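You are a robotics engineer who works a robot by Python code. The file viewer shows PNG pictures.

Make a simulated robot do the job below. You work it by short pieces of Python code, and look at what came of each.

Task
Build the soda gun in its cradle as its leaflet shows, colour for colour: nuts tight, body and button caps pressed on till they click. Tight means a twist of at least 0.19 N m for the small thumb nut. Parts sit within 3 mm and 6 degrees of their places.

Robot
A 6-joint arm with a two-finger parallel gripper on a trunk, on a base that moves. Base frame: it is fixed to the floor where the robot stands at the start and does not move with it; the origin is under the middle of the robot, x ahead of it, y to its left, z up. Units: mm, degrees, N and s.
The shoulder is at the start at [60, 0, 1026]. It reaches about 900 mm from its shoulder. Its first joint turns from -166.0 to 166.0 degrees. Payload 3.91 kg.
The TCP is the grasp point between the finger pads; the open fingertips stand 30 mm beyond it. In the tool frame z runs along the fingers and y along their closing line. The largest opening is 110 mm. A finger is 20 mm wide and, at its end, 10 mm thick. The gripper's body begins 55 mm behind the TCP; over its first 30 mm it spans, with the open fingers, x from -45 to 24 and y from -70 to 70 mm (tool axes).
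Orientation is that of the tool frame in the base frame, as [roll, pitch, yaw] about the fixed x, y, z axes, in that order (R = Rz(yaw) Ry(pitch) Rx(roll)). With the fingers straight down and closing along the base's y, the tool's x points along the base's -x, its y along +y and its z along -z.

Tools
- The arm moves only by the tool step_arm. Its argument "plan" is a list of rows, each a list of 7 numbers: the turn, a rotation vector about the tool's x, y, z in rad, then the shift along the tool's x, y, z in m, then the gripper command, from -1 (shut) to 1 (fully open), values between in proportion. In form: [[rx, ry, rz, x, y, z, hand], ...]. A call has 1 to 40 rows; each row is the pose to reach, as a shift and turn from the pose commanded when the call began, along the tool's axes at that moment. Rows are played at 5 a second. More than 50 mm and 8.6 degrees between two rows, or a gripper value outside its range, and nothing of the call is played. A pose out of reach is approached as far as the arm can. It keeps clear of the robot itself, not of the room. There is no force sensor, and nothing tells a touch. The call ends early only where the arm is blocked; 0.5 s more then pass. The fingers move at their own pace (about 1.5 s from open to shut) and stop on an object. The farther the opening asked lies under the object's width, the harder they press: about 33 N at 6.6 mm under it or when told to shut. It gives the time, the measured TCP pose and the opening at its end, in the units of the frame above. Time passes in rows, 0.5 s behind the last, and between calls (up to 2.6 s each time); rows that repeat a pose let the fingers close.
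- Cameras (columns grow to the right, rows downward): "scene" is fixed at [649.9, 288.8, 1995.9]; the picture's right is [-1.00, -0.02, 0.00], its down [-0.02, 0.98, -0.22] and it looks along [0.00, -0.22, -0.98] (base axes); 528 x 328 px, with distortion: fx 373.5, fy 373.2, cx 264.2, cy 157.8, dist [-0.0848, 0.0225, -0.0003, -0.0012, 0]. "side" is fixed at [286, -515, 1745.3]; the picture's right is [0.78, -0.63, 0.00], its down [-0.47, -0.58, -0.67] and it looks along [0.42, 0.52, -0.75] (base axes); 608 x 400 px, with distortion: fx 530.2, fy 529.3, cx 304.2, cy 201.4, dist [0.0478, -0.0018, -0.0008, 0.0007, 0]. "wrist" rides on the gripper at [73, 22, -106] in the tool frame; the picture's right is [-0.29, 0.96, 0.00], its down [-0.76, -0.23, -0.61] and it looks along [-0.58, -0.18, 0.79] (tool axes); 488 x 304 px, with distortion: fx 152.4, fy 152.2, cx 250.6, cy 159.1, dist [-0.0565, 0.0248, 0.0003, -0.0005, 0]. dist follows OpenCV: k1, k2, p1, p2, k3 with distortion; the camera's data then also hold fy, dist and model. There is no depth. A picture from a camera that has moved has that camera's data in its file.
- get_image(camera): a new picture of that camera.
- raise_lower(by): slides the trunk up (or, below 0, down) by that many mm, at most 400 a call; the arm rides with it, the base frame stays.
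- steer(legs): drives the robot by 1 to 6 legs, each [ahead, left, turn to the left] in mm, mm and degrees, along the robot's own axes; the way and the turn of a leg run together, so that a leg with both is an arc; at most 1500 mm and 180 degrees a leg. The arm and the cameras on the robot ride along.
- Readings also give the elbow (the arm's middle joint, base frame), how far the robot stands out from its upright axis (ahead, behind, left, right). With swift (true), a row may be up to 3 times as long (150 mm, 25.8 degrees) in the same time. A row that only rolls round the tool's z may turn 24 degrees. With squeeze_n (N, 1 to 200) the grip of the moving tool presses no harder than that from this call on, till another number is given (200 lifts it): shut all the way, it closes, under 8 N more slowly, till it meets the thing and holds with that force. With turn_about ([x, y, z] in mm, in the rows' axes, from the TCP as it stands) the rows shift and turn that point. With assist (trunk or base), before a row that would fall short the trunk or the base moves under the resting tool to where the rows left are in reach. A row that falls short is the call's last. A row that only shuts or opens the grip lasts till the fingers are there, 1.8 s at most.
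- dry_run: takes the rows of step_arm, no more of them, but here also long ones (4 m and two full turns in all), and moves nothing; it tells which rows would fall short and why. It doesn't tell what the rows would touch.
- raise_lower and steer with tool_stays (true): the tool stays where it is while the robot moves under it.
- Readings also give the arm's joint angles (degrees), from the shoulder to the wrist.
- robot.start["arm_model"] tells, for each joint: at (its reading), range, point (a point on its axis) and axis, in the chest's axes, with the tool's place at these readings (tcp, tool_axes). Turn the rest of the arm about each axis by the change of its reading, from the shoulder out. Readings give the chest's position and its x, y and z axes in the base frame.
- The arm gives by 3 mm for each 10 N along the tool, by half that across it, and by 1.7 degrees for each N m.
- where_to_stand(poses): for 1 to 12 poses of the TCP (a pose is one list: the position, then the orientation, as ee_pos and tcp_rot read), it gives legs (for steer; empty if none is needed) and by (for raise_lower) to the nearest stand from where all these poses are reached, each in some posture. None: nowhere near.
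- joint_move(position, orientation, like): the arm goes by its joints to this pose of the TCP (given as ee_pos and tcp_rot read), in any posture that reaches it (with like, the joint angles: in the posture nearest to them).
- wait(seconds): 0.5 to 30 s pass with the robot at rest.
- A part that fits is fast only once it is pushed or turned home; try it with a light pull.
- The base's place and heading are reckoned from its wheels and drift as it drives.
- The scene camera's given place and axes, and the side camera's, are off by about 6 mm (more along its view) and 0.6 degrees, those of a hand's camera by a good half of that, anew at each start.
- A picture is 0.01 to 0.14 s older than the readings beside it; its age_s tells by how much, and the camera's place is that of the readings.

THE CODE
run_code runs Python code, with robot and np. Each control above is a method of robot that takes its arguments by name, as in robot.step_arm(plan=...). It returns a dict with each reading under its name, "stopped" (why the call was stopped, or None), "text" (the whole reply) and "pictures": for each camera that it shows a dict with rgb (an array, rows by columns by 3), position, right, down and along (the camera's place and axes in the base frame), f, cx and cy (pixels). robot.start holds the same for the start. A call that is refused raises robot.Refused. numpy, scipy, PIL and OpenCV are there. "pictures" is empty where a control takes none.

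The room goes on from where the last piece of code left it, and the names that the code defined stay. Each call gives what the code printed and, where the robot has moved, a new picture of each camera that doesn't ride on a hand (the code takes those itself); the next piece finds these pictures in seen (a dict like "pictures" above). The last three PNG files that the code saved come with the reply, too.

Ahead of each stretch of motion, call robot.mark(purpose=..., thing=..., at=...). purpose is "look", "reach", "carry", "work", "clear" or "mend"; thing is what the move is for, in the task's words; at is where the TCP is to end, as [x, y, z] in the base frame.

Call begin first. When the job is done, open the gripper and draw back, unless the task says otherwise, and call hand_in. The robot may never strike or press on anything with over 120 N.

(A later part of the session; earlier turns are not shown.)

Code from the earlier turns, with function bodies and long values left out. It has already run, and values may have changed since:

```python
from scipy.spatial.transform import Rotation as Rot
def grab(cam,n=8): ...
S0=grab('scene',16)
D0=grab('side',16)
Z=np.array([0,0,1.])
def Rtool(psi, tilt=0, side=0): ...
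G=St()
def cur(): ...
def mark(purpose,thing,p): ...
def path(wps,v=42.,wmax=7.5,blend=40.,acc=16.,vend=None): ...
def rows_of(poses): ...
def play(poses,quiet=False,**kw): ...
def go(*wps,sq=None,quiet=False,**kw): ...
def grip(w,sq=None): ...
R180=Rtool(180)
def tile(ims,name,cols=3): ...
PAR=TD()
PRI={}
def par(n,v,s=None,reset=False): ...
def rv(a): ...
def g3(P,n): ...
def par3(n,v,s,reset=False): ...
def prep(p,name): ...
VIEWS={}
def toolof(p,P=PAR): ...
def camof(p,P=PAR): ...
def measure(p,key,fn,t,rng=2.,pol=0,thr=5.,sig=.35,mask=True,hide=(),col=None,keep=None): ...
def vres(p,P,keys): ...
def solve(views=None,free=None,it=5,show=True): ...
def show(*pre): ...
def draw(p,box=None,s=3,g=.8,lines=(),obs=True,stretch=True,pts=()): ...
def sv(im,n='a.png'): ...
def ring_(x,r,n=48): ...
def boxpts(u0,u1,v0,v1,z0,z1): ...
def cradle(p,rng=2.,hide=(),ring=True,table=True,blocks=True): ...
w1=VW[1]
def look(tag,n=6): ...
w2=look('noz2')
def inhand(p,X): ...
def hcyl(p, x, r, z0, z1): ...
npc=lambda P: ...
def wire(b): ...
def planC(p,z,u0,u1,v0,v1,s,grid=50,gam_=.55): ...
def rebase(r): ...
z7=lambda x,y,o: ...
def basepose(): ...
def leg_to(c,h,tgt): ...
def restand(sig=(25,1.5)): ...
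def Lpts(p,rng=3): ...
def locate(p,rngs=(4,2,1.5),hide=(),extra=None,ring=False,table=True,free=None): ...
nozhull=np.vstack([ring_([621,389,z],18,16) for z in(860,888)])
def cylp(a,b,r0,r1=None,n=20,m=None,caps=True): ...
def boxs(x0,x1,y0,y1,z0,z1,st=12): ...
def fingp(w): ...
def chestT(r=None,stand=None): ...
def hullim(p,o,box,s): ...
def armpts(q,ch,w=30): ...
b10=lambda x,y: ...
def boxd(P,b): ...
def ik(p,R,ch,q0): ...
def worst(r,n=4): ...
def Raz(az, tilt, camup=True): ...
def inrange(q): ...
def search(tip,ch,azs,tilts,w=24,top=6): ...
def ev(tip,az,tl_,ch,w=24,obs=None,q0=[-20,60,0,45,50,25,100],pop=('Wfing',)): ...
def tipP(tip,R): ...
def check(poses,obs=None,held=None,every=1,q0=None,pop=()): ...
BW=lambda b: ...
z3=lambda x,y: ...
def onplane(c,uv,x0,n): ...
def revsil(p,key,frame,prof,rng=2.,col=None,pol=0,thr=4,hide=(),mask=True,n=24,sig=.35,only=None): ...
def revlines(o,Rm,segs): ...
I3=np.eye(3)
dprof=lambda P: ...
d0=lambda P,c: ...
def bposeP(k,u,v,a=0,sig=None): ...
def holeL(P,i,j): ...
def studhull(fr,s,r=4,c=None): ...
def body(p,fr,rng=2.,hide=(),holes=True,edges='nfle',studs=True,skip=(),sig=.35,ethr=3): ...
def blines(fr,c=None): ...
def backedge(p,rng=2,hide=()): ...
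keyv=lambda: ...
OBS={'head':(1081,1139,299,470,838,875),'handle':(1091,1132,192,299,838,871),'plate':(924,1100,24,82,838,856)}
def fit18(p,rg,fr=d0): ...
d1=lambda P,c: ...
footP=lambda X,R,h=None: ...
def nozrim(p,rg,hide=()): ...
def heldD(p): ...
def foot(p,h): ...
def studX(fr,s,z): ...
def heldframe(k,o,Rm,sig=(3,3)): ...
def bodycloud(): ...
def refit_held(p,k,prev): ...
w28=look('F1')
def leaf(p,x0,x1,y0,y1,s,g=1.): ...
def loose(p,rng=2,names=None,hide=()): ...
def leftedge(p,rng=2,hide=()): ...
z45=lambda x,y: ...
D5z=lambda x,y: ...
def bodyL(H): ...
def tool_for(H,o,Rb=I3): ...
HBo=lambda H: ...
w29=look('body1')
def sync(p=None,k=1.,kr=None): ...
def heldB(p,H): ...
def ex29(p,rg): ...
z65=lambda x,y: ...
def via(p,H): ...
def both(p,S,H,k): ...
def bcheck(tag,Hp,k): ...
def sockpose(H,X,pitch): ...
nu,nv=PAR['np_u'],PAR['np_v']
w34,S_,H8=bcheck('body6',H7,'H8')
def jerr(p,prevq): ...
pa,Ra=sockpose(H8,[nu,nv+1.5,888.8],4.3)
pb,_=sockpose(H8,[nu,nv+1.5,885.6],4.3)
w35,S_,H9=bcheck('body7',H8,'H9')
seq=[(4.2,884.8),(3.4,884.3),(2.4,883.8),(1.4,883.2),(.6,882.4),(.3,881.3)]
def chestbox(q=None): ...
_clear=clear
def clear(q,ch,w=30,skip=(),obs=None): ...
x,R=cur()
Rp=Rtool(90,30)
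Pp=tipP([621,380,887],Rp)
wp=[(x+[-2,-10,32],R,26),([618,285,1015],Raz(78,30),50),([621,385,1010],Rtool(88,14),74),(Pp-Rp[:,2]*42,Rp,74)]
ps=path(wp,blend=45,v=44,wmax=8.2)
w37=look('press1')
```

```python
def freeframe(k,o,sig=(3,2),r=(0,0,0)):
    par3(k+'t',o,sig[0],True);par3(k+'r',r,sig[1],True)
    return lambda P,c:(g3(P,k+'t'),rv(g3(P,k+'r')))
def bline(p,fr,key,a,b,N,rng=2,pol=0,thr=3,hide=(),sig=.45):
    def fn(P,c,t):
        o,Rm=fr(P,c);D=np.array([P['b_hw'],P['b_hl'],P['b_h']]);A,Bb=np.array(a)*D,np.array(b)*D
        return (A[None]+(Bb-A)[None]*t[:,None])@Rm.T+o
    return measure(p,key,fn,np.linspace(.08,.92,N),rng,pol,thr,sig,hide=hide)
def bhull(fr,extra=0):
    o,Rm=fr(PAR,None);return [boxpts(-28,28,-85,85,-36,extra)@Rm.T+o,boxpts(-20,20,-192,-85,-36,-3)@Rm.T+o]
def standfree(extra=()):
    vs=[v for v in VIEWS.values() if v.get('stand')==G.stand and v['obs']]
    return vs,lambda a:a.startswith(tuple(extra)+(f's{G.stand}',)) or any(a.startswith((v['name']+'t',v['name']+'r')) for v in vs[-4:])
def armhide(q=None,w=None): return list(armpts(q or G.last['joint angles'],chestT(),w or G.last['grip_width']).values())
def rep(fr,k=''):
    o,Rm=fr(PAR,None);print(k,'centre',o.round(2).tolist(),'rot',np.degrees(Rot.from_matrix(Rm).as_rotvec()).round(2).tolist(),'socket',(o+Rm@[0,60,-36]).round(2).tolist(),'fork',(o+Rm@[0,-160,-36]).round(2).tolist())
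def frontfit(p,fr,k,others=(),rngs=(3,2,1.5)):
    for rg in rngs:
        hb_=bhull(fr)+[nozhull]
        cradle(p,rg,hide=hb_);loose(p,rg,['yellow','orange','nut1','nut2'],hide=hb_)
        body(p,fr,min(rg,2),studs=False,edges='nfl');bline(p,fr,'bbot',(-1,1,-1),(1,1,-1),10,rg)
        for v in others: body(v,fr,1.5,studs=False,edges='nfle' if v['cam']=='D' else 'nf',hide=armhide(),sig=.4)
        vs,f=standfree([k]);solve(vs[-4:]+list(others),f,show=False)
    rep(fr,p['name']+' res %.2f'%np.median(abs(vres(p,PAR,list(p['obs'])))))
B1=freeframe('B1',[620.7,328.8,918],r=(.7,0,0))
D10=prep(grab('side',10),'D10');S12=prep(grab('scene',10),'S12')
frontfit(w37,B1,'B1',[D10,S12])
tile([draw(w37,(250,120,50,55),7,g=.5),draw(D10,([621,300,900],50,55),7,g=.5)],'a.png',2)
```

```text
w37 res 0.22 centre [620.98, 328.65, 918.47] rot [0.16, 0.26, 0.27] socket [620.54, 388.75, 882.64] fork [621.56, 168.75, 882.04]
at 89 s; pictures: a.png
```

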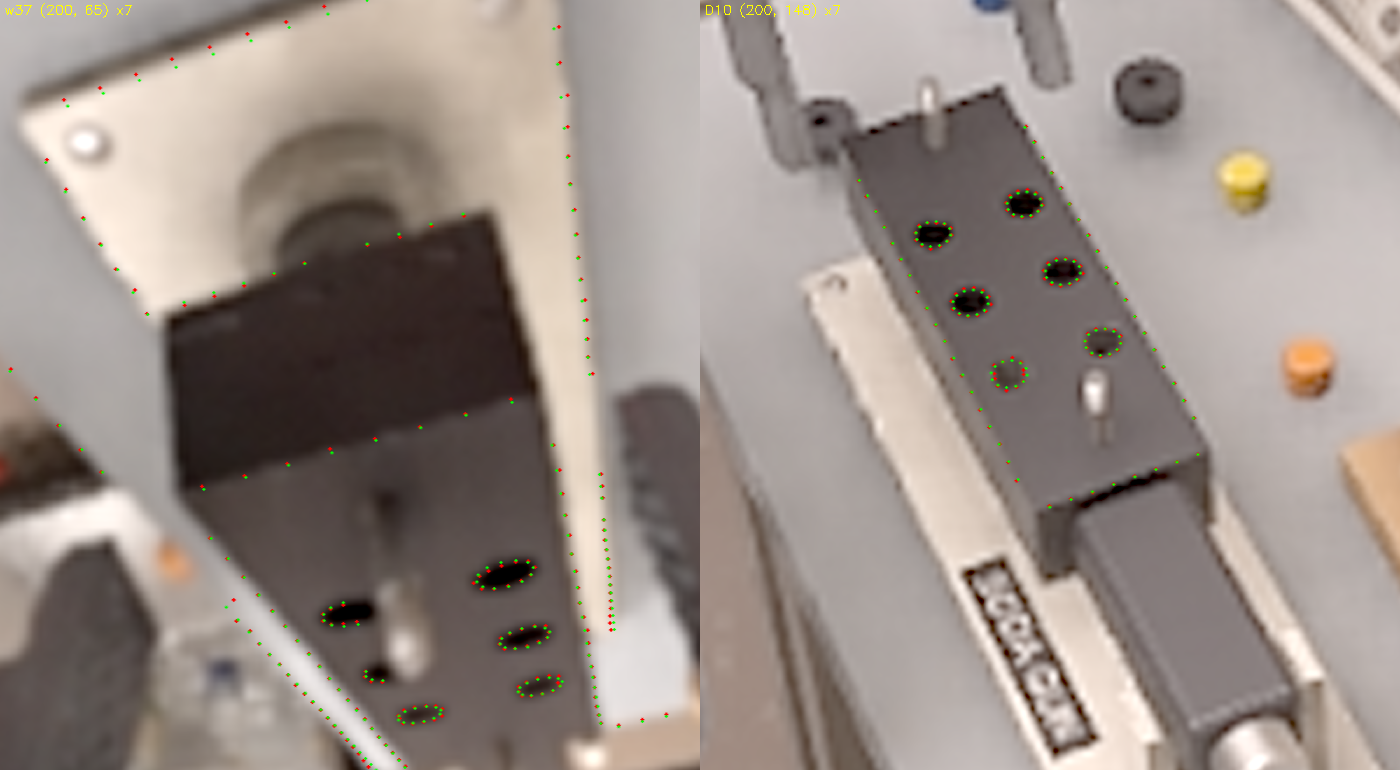

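```python
sync(w37,k=.6,kr=.6)
Pp=tipP([620.8,380,889.5],Rp)
go((Pp,Rp,68),v=14,acc=7)
grip(0)
w38=look('press2');B2=freeframe('B2',g3(PAR,'B1t'),r=g3(PAR,'B1r'),sig=(1.5,.5));frontfit(w38,B2,'B2')
mark('work','body',Pp-[0,0,2])
x0,R=cur();dF=np.array([0,-.065,-.2625])
play([(x0+dF*F,R,0) for F in(12,24,36,45)])
w39=look('press3');B3=freeframe('B3',g3(PAR,'B1t'),r=g3(PAR,'B1r'),sig=(1.5,.5));frontfit(w39,B3,'B3')
print(toolof(w38)[0],toolof(w39)[0])
tile([draw(p_,(250,130,50,45),7,g=.45) for p_ in(w38,w39)],'a.png',2)
```

```text
true-cmd [-0.93, 0.86, 1.86] rot [-0.05, 0.25, -0.0]
t 90.3 meas [622.2 392.3 912.9] err [ 1.4 -2.7 -2.6] rot [-0.1, -0.09, -0.19] w 68.1 q [-24, 46, 0, 114, -34, 44, 159] 
t 91.3 meas [622.4 392.5 913.4] err [ 1.6 -2.5 -2.1] rot [-0.2, -0.09, -0.19] w 56.0 q [-24, 46, 0, 114, -34, 45, 159] 
w38 res 0.22 centre [621.34, 328.84, 918.77] rot [-0.1, 0.16, 0.14] socket [621.09, 388.77, 882.67] fork [621.64, 168.77, 883.05]
t 92.3 meas [620.7 393.  913.1] err [-0.1  0.9  9.4] rot [-0.5, -0.09, -0.19] w 56.0 q [-24, 47, 0, 114, -34, 45, 159] 
w39 res 0.22 centre [621.01, 328.94, 917.84] rot [-0.32, 0.11, 0.1] socket [620.84, 388.74, 881.51] fork [621.23, 168.74, 882.73]
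[621.9 394.5 914.4] [621.6 394.5 913.1]
at 92 s; pictures: scene, side, a.png
```

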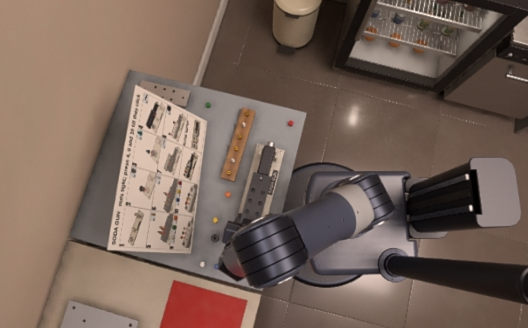

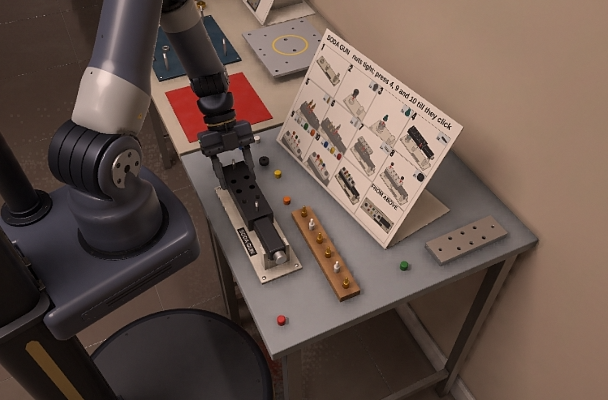

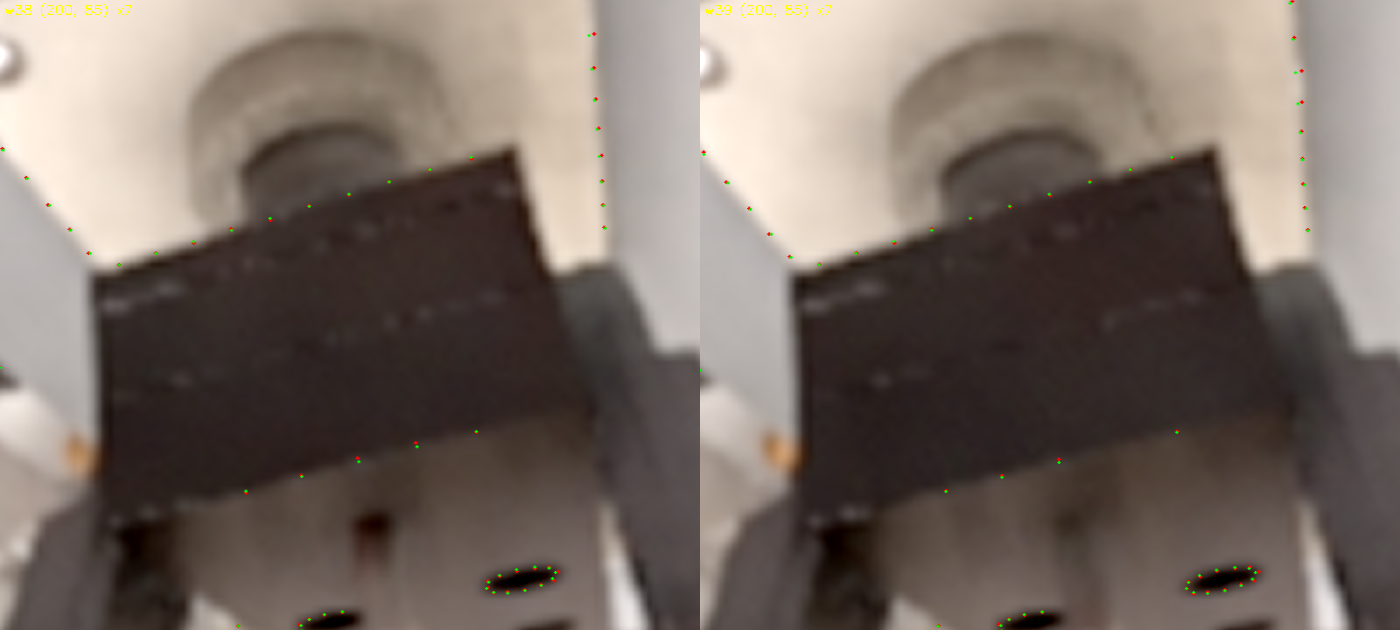

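```python
mark('work','body',x0+[0,0,6])
play([(x0+dF*22,R,0),(x0+[0,0,-1],R,0),(x0+[0,0,3],R,0),(x0+[0,0,6],R,0)])
w40=look('pull1');B4=freeframe('B4',g3(PAR,'B1t')+[0,0,4.5],r=(1.5,0,0),sig=(3,2));frontfit(w40,B4,'B4',rngs=(4,3,2,1.5))
def nozl(dz): return [ring_([621,388.8,z+dz],r) for z,r in((859.6-dz,13),(871,17.5),(879.5,17.5))]
tile([draw(p_,(248,110,32,28),11,g=.35,obs=False) for p_ in(w38,w39,w40)]+[draw(w40,(248,110,32,28),11,g=.35,obs=False,lines=nozl(0))],'a.png',2)
```

```text
t 93.5 meas [620.8 391.4 920.1] err [ 0.  -3.6 -1.4] rot [0.2, -0.09, -0.09] w 56.0 q [-24, 45, 0, 115, -33, 45, 158] 
w40 res 0.21 centre [620.64, 327.05, 924.32] rot [0.21, 0.13, 0.28] socket [620.27, 387.18, 888.54] fork [621.35, 167.19, 887.72]
at 94 s; pictures: scene, side, a.png
```

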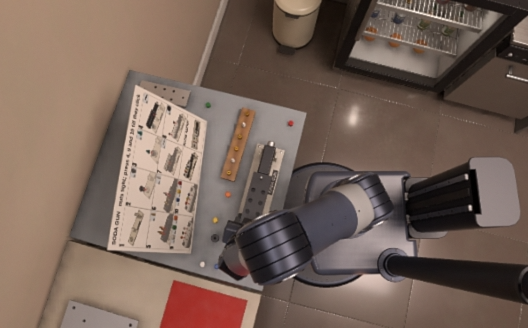

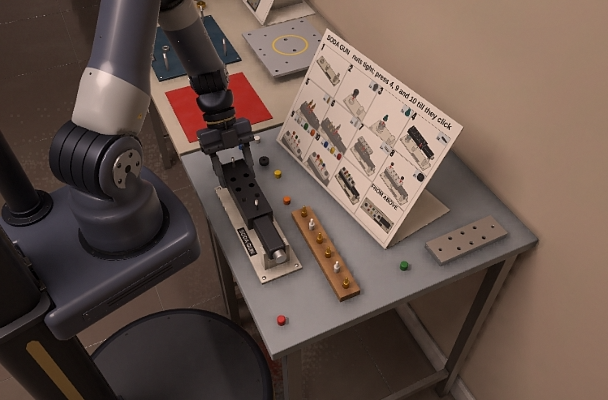

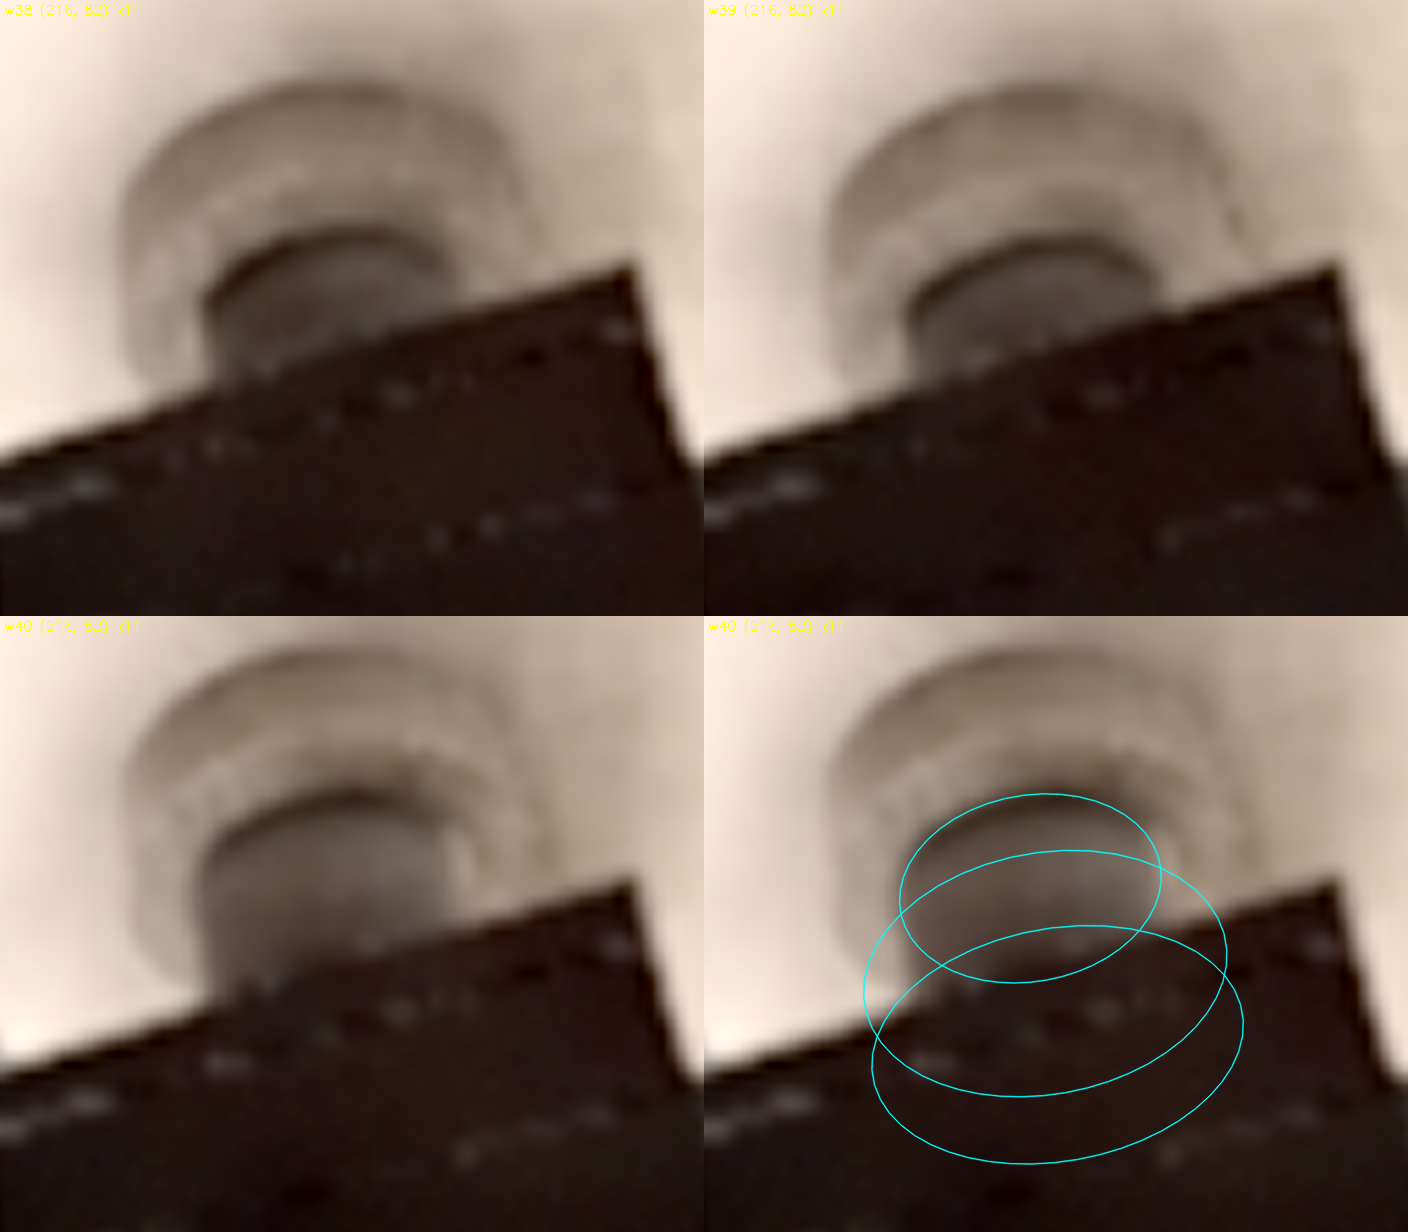

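```python
mark('carry','body',x0+[0,0,-1])
play([(x0+[0,.5,3],R,0),(x0+[0,.5,0],R,0),(x0+[0,0,-2.5],R,0)])
w41=look('seat');B5=freeframe('B5',g3(PAR,'B1t'),sig=(2,1));frontfit(w41,B5,'B5')
vx=lambda n:np.array([PAR['L'+n+'x'],PAR['L'+n+'y'],PAR['L'+n+'z']])
print([vx('v%d'%i) for i in range(1,7)])
tile([draw(w2,(vx('v1')-[0,0,12],20,20),12,obs=False),draw(w2,(vx('v2')-[0,0,12],20,20),12,obs=False),draw(D0,(vx('v3')-[0,0,12],15,15),16,obs=False),
      draw(D0,(vx('v5')-[0,0,12],15,15),16,obs=False),draw(w29,(vx('v2')*0+[721,137,868],30,30),8,obs=False),leaf(w28,95,135,125,165,12)],'a.png')
tile([leaf(w28,10,210,115,215,7)],'b.png',1)
```

```text
t 94.4 meas [620.  392.4 913.8] err [-0.8 -2.6  0.8] rot [-0.3, 0.0, -0.14] w 56.0 q [-25, 46, 0, 114, -34, 45, 159] 
w41 res 0.22 centre [620.56, 329.15, 918.46] rot [-0.23, 0.12, -0.08] socket [620.56, 389.01, 882.22] fork [620.27, 169.01, 883.11]
[array([726.4, 258.2, 882.7]), array([724.3, 216.8, 885.2]), array([724.1, 178. , 881.6]), array([723.5, 139.3, 881. ]), array([721.4,  97.2, 882.9]), array([721.2,  57. , 883.2])]
at 94 s; pictures: scene, side, a.png, b.png
```

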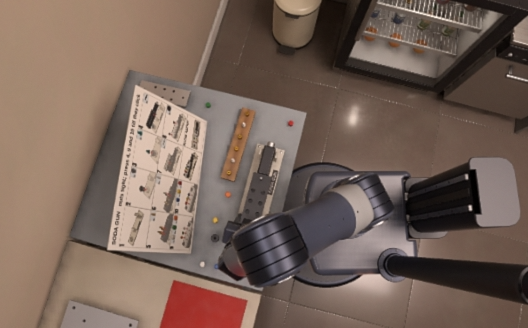

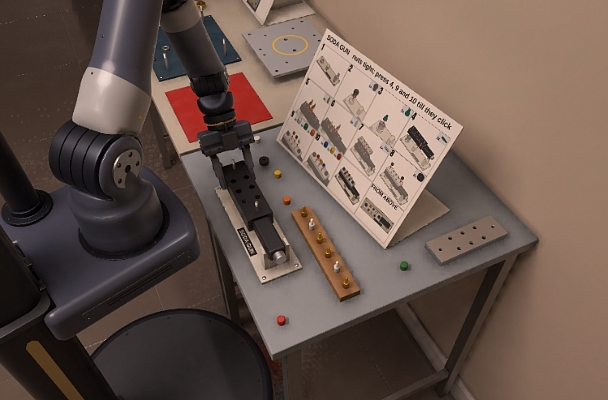

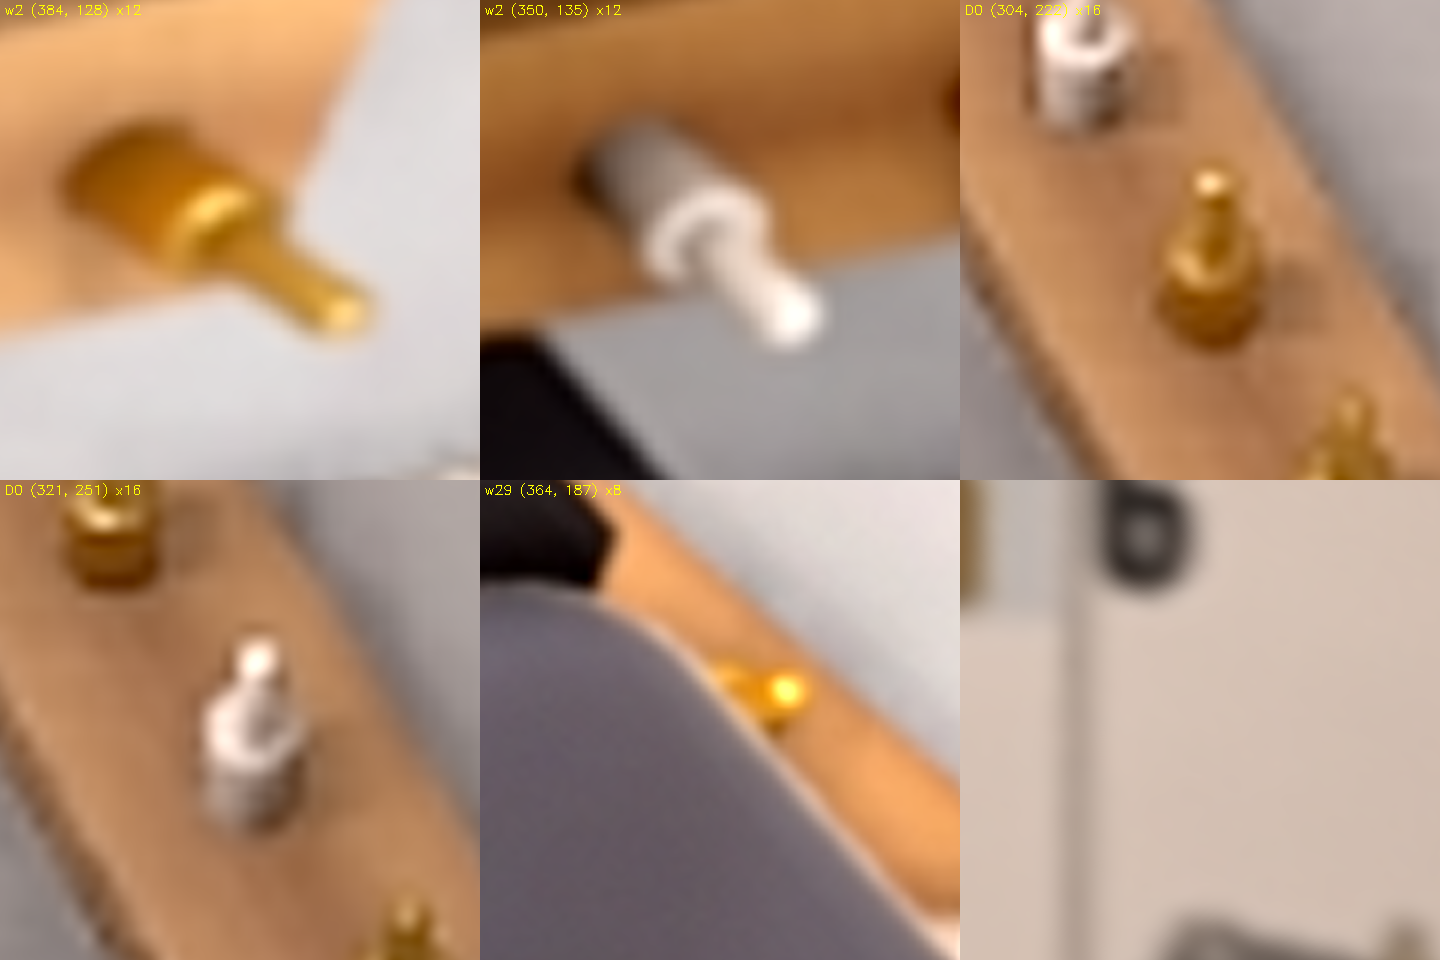

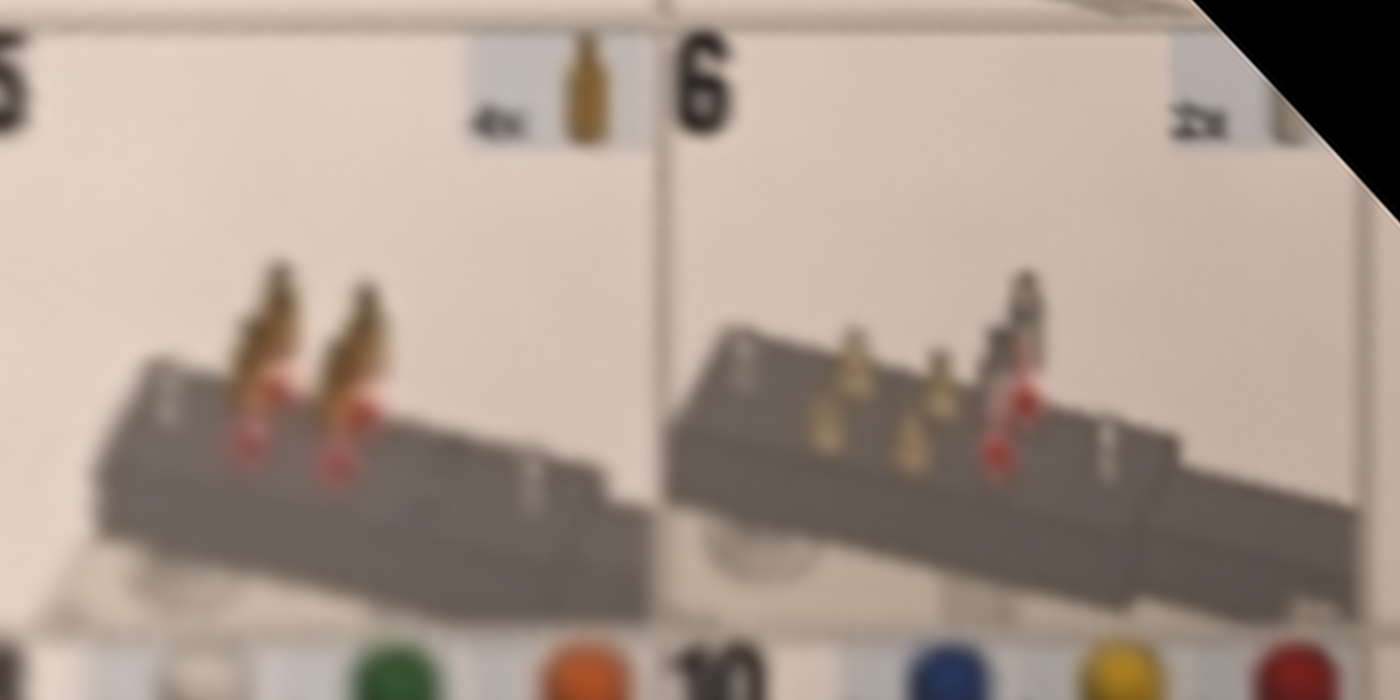

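```python
for n,v,s in[('rk_z',855,4),('v_r',5,.5),('v_sr',2.3,.5),('v_sh',870,4),('v_top',884,4)]: par(n,v,s)
VN=['v%d'%i for i in range(1,7)];WHITE=('v2','v5')
for n in VN:
    par(n+'u',PAR['L'+n+'x'],3);par(n+'v',PAR['L'+n+'y'],3);par(n+'a',0,1.3);par(n+'b',0,1.3)
    for p_ in(S0,D0,w1): p_['obs'].pop('L'+n,None)
def vfr(n): return lambda P,c:(np.array([P[n+'u'],P[n+'v'],P['v_sh']]),rv([P[n+'a'],P[n+'b'],0]))
vprof=lambda P:[(P['rk_z']-P['v_sh'],P['v_r'],0,P['v_r']),(0,P['v_sr'],P['v_top']-P['v_sh'],P['v_sr'])]
def valve(p,n,rg=2,hide=()): return revsil(p,'V'+n,vfr(n),vprof,rg,[0,0,1] if n not in WHITE else [0,.3,.7],thr=3,hide=hide,n=12,sig=.45)
vv={'D0':VN,'S0':VN,'w1':VN,'w2':VN,'w16':VN,'w29':['v1'],'w30':['v1'],'w31':['v1'],'w37':['v1']}
for rg in(2.5,1.5,1.5):
    for k,L in vv.items():
        for n in L: valve(VIEWS[k],n,rg if k[0]=='w' and k!='w16' else 1.3)
    solve([VIEWS[k] for k in vv],lambda a:a[:2] in VN+['v_','rk'],show=False)
show('v_','rk','v1','v2','v3','v4','v5','v6')
tile([draw(p_,(np.array([PAR[n+'u'],PAR[n+'v'],868]),h_,h_),480/2/h_,lines=revlines(*vfr(n)(PAR,None),vprof(PAR))) for p_,n,h_ in((w2,'v1',20),(w2,'v2',20),(D0,'v3',15),(D0,'v5',15),(w1,'v3',15),(w29,'v1',15))],'a.png')
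```

```text
rk_z=855.64(0.25) v_r=5.84(0.05) v_sr=2.55(0.07) v_sh=870.76(0.29) v_top=884.24(0.26) v1u=726.40(0.16) v1v=257.36(0.15) v1a=0.66(0.63) v1b=1.11(0.66) v2u=725.03(0.21) v2v=216.82(0.17) v2a=-0.89(0.71) v2b=-1.33(0.77) v3u=724.50(0.22) v3v=176.49(0.17) v3a=-0.21(0.75) v3b=1.04(0.87) v4u=723.83(0.26) v4v=137.17(0.31) v4a=-0.65(1.00) v4b=1.48(0.92) v5u=722.45(0.20) v5v=96.53(0.14) v5a=0.76(0.65) v5b=-3.75(0.81) v6u=721.74(0.21) v6v=55.78(0.16) v6a=-0.18(0.73) v6b=1.45(0.83)
at 94 s; pictures: a.png
```

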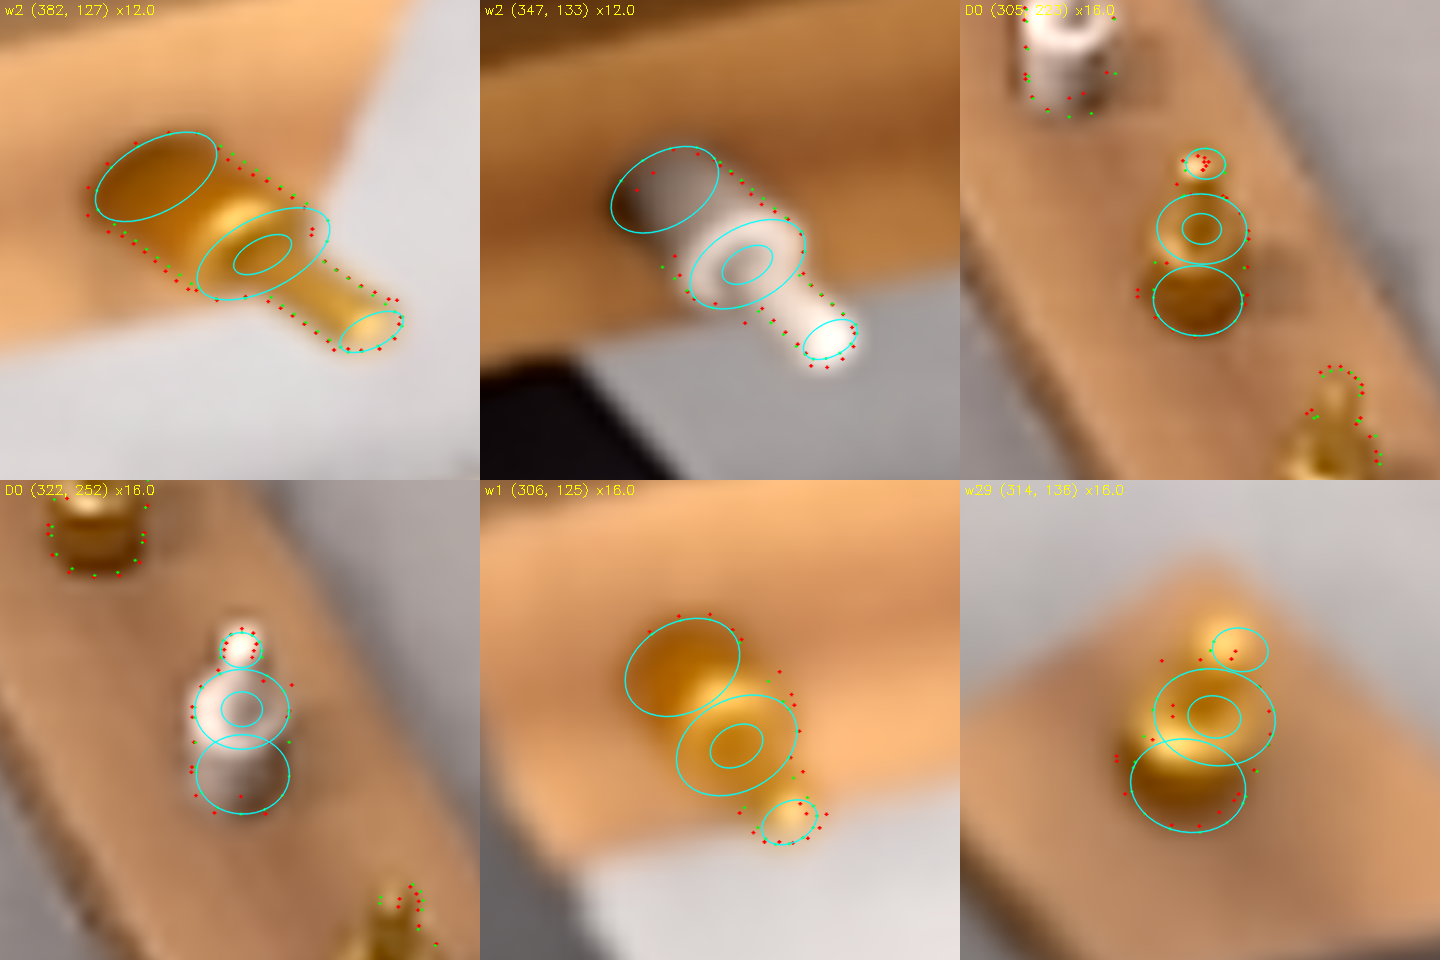

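```python
OBS['rack']=(700,747,35,278,838,856)
x,R=cur();mark('clear','body',x-R[:,2]*50)
play([(x+[0,0,1.5],R,68)])
sync(k=0)
vp=lambda n:np.array([PAR[n+'u'],PAR[n+'v']])
wp=[(x-R[:,2]*55+[0,0,10],R,70),([690,330,1010],Rtool(140,8),40),([*vp('v1'),975],R180,26),([*vp('v1'),925],R180,24)]
ps=path(wp,blend=45,v=44,wmax=8.2);check(ps)
mark('reach','brass valve',[*vp('v1'),890]);play(ps)
w42=look('v1a')
sv(draw(w42,None,3.2,g=.7,obs=False,lines=[boxpts(576,666,139,428.5,847,847)[[0,2,6,4,0]]]+blines(B5)+revlines(*vfr('v1')(PAR,None),vprof(PAR))))
```

```text
t 95.1 meas [621.2 394.6 913.8] err [ 0.4 -0.4 -0.7] rot [0.0, 0.0, -0.14] w 68.0 q [-25, 46, 0, 114, -33, 45, 158] 
17 rows; max dq 18 qmin [-27.0, 23.0, 0.0, 109.0, -32.0, 29.0, -5.0] qmax [20.0, 45.0, 0.0, 119.0, 0.0, 53.0, 158.0] end [20.0, 42.0, 0.0, 109.0, 0.0, 29.0, -5.0]
   headfing:6@0 s1fing:16@3 s1palm:36@0 rackfing:39@16 headpalm:53@0 s1block:54@0 Tfing:54@0
t 99.3 meas [725.4 255.2 924.5] err [-1.  -2.2 -0.5] rot [0.1, -0.1, -0.34] w 23.7 q [21, 42, 0, 109, 0, 29, -6]
at 99 s; pictures: scene, side, a.png
```

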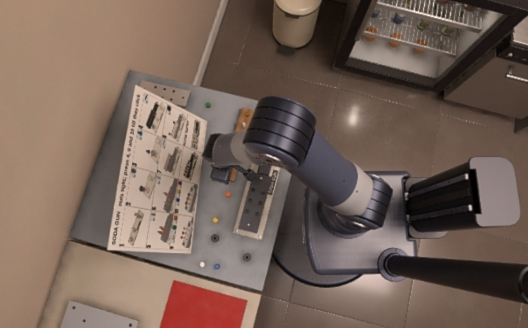

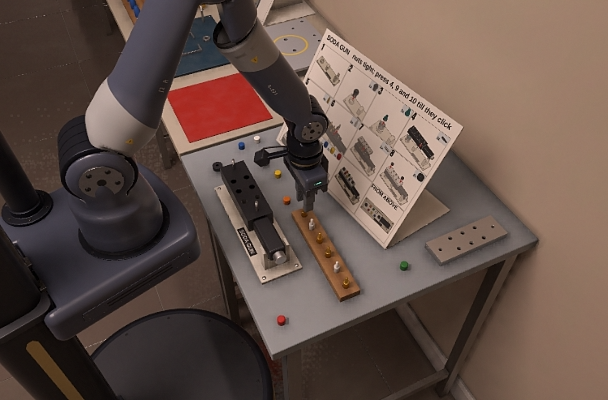

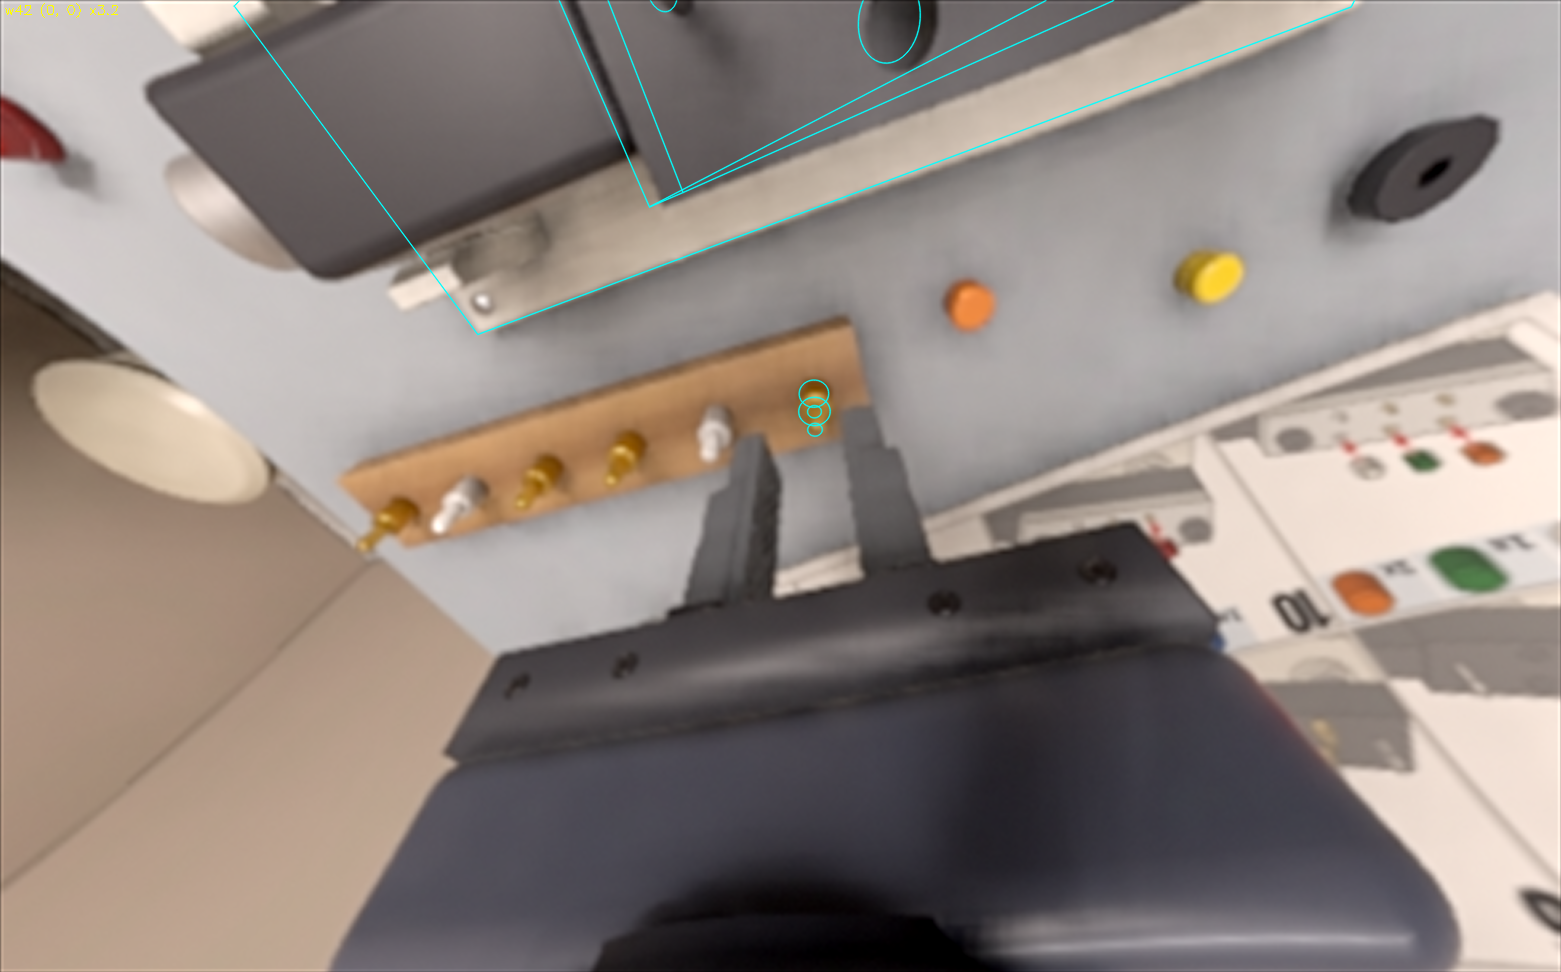

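```python
BS=freeframe('BS',[620.8,328.9,918.3],sig=(1.5,.4))
D11=prep(grab('side',12),'D11');S13=prep(grab('scene',12),'S13')
INRACK=list(VN);INGUN={};ONTABLE=['white','green','orange','blue','yellow','red','nut1','nut2']
def rackhull(): return boxpts(700,750,35,278,840,886)
def scenefit(p,rg,hide=(),valves=True,bod=True,lo=True):
    hide=list(hide);hb_=bhull(BS,EXTRA)+[nozhull]+hide
    cradle(p,rg,hide=hb_+[rackhull()])
    if lo: loose(p,rg,[n for n in ONTABLE if n!='green'],hide=hb_+[boxpts(590,652,158,182,847,905)])
    if valves:
        for n in INRACK: valve(p,n,min(rg,2),hide=hb_)
    if bod: body(p,BS,rg,studs=False,hide=hide+gunvalves(),skip=list(INGUN.values()))
EXTRA=0
def gunvalves():
    o,Rm=BS(PAR,None);return [np.vstack([ring_(holeL(PAR,i,j)+[0,0,z],r,10) for z,r in((0,6.5),(11,6.5),(26,3))])@Rm.T+o for i,j in INGUN.values()]
def fitview(p,hide=(),free=(),rngs=(4,2,1.5),fn=None,**kw):
    for rg in rngs:
        scenefit(p,rg,hide() if callable(hide) else hide,**kw)
        if fn: fn(p,rg)
        solve([p],lambda a:a.startswith((p['name']+'t',p['name']+'r')+tuple(free)),show=False,it=4)
    print(p['name'],'res %.2f'%np.median(abs(vres(p,PAR,list(p['obs'])))),'n',sum(len(o['t']) for o in p['obs'].values()),'dt',g3(PAR,p['name']+'t').round(1),'dr',g3(PAR,p['name']+'r').round(2).tolist())
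fitview(w42,free=['BS'])
for v in(D11,S13): body(v,BS,1.5,studs=False,edges='nfle' if v['cam']=='D' else 'nfl',hide=armhide(),sig=.4)
solve([w42,D11,S13],lambda a:a.startswith(('w42','BS')));rep(BS)
sv(draw(w42,(260,80,220,80),3.6,g=.7))
tile([draw(D11,([621,300,900],50,55),7,g=.5),draw(S13,([621,300,900],35,45),8.5,g=.5)],'b.png',2)
```

```text
w42 res 0.34 n 356 dt [ 0.3 -0.6 -0.5] dr [-0.18, 0.06, 0.0]
w42:0.37/356 D11:0.16/123 S13:0.30/109
 centre [621.65, 329.34, 917.51] rot [-0.19, -0.08, 0.06] socket [621.63, 389.22, 881.31] fork [621.88, 169.22, 882.05]
at 99 s; pictures: a.png, b.png
```

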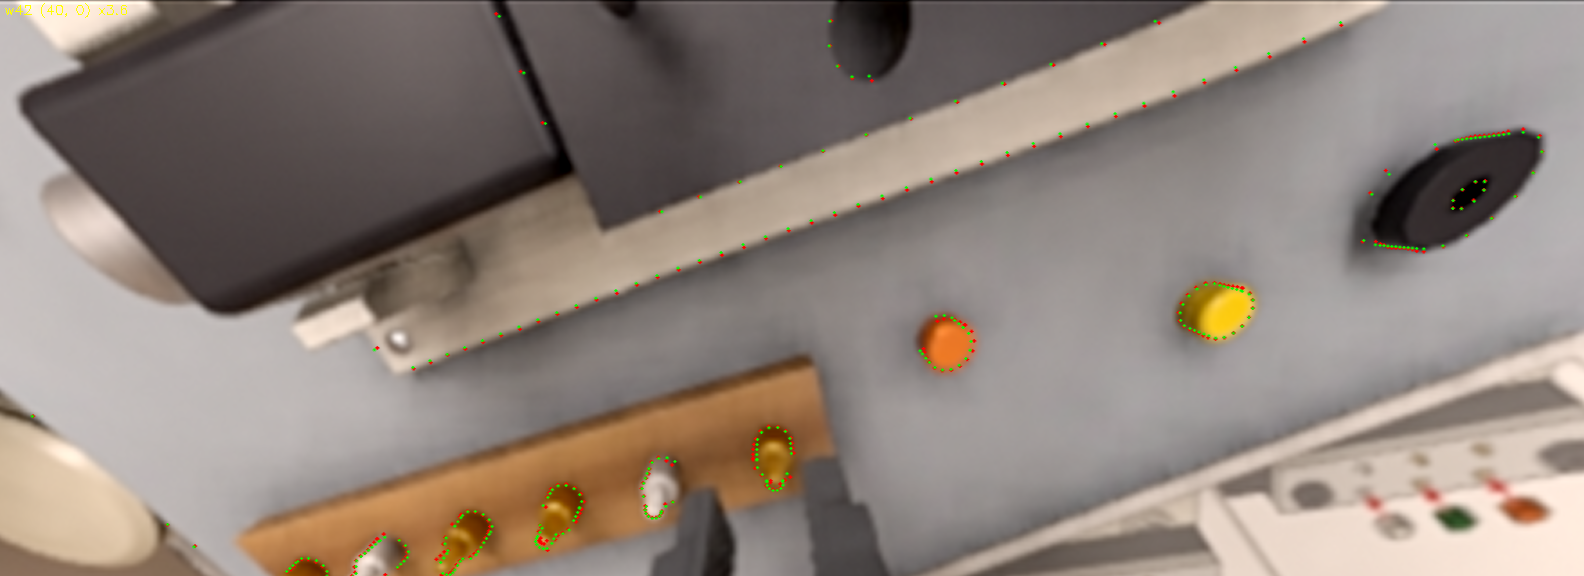

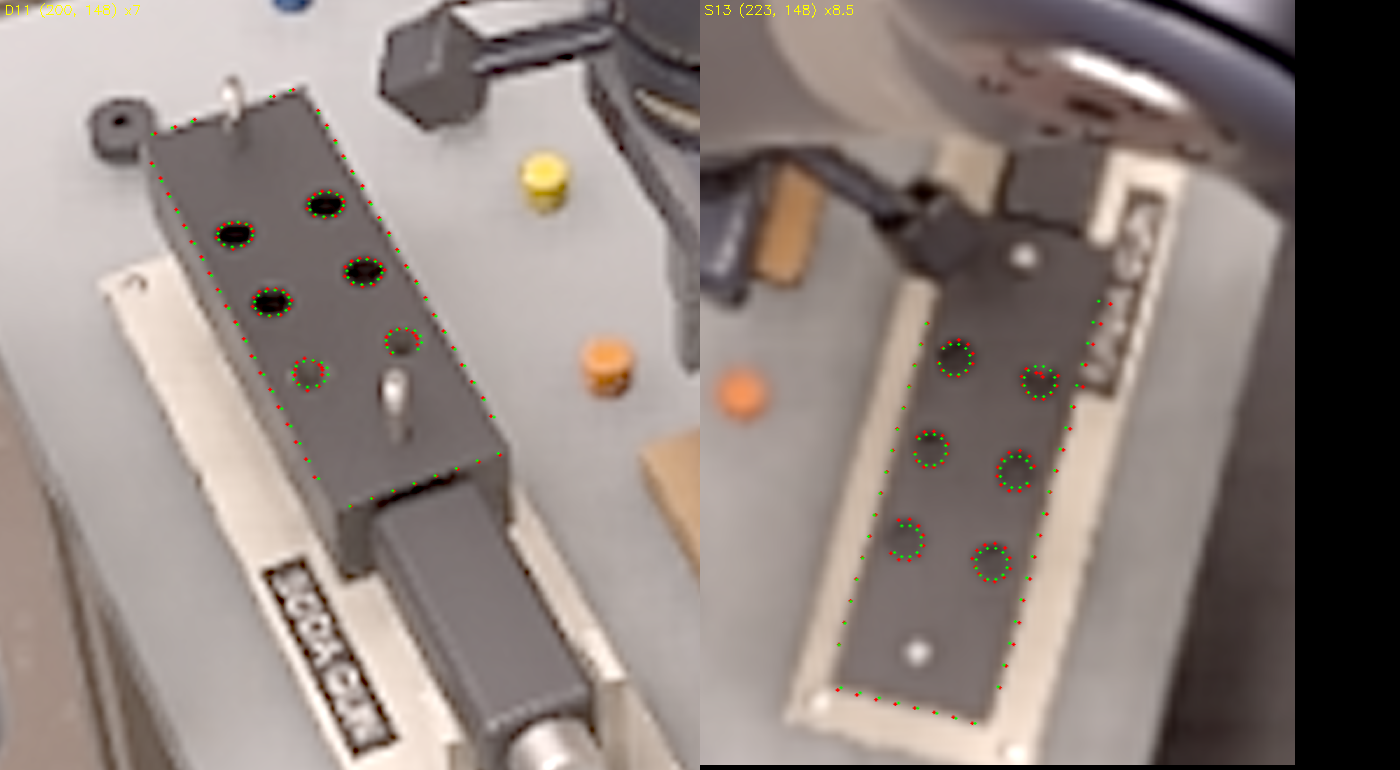

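```python
def valve_here(p,n):
    valve(p,n,2);keys=[k for k in p['obs'] if k.startswith('V'+n)];q=dict(p);q['obs']={k:p['obs'][k] for k in keys}
    old=vp(n);PRI[n+'u']=(old[0],1.);PRI[n+'v']=(old[1],1.);solve([q],lambda a:a in(n+'u',n+'v'),show=False);print(n,vp(n).round(2).tolist(),'shift',(vp(n)-old).round(2).tolist())
valve_here(w42,'v1')
sync(w42,k=.7,kr=.7)
go(([*vp('v1'),890],R180,20),v=14,acc=7)
grip(0)
w43=look('v1b');INRACK.remove('v1')
def hvalve(p): return [hcyl(p,[0,0],6.5,5,50)]
fitview(w43,hide=lambda:hvalve(w43),bod=False)
print(inhand(w43,[*vp('v1'),PAR['v_sh']]))
sv(draw(w43,(252,135,30,30),14,g=.7,lines=revlines(*vfr('v1')(PAR,None),vprof(PAR))))
```

```text
v1 [725.97, 257.2] shift [-0.43, -0.16]
true-cmd [-0.41, -2.58, 0.01] rot [-0.11, -0.11, -0.2]
t 100.6 meas [725.7 258.3 889.5] err [-0.2  1.1 -0.5] rot [0.1, -0.0, -0.34] w 20.7 q [20, 48, 0, 109, 0, 24, -5] 
t 101.5 meas [726.  258.1 889.4] err [ 0.   0.9 -0.6] rot [0.1, 0.1, 0.06] w 10.6 q [20, 48, 0, 108, 0, 24, -6] 
w43 res 0.44 n 336 dt [-0.4 -0.8 -1.4] dr [-0.14, 0.06, 0.07]
[-0.3  0.1 17.7]
at 102 s; pictures: scene, side, a.png
```

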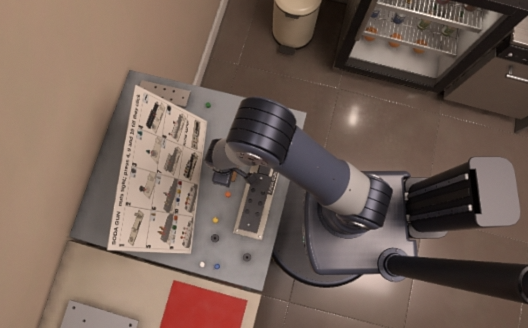

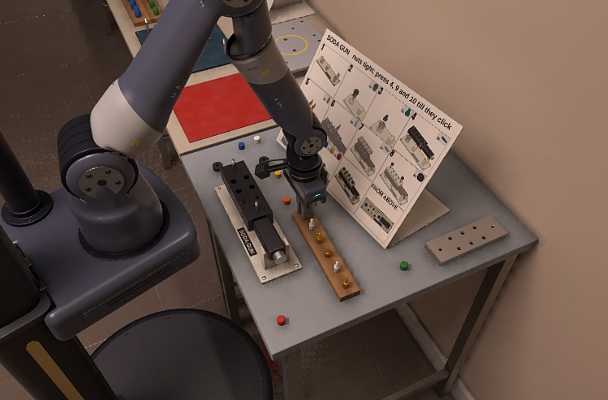

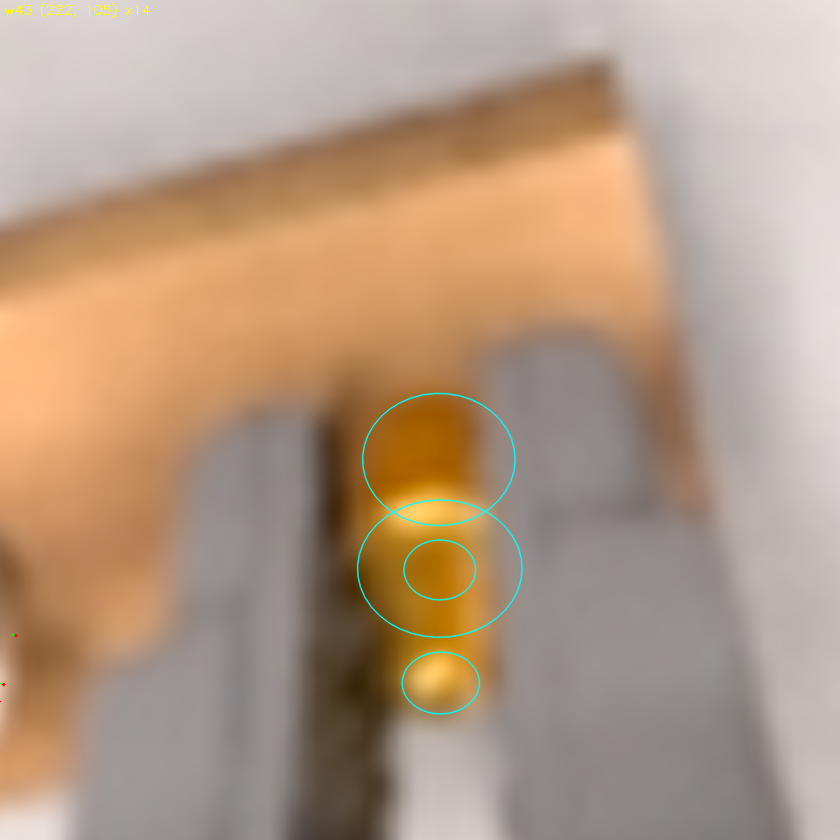

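```python
par('v_L',27,3);par('b_hr2',6.2,1)
def holeX(i,j,z=0): o,Rm=BS(PAR,None);return o+Rm@(holeL(PAR,i,j)+[0,0,z])
def heldvalve(k,p,n):
    h=inhand(p,[*vp(n),PAR['v_sh']]);up=toolof(p)[1].T@Z
    par(k+'x',h[0],.35,True);par(k+'y',0,.2,True);par(k+'z',h[2],.4,True);par(k+'b',np.degrees(np.arctan2(up[0],-up[2])),.8,True)
    return lambda P,c:(c['t']+c['R']@g3(P,k),c['R']@rv([0,-P[k+'b'],0])@np.diag([1.,-1,-1]))
TF=dict(t=np.zeros(3),R=I3)
def vfootL(H): o,Rm=H(PAR,TF);return o-Rm[:,2]*PAR['v_L'],Rm[:,2]
def pegpose(footL,axL,X,al,R0=None):
    """tool pose with the peg's foot at X, its top leaning al degrees toward -v"""
    R0=R180 if R0 is None else R0;a=R0@axL;c=np.cross(a,Z);Rf=Rot.from_rotvec(c).as_matrix()@R0;R=rv([al,0,0])@Rf
    return np.array(X,float)-R@footL,R
HV=heldvalve('Va',w43,'v1');sync(w43,k=.5,kr=.5)
x,R=cur();ph,Rh=pegpose(*vfootL(HV),holeX(1,1,8)+[0,1.3,0],10)
wp=[(x+[0,0,45],R),([700,300,1000],Rh),(ph+[0,-3,38],Rh),(ph,Rh)]
ps=path(wp,blend=28,v=40,acc=12,vend=8);check(ps,held=ring_(vfootL(HV)[0],6,8),pop=('rackheld','Theld','rackfing','Tfing'))
mark('carry','brass valve',ph-[0,0,22]);play(ps)
w44=look('v1c');D12=prep(grab('side',12),'D12')
hprof=lambda P:[(-P['v_L'],P['v_r'],0,P['v_r'])]
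tile([draw(w44,(252,125,60,50),7,g=.6,obs=False,lines=blines(BS)+revlines(*HV(PAR,camof(w44)),hprof(PAR))),draw(D12,(holeX(1,1,10),22,22),16,g=.6,obs=False,lines=revlines(*HV(PAR,camof(w44)),hprof(PAR)))],'a.png',2)
```

```text
true-cmd [-0.27, -0.11, -1.51] rot [-0.07, 0.13, 0.21]
11 rows; max dq 7 qmin [8.0, 21.0, 0.0, 109.0, -0.0, 25.0, -15.0] qmax [20.0, 47.0, 0.0, 125.0, 22.0, 39.0, -5.0] end [8.0, 27.0, 0.0, 125.0, 22.0, 28.0, -13.0]
   headheld:6@10 headfing:20@10 s1fing:24@10 s1held:28@10 s2cam:50@0 blockheld:60@10 headpalm:62@0
t 104.1 meas [636.8 355.6 969. ] err [ 0.5  0.4 -0.5] rot [0.0, -0.13, 0.04] w 10.6 q [9, 27, 0, 126, 22, 28, -13]
at 104 s; pictures: scene, side, a.png
```

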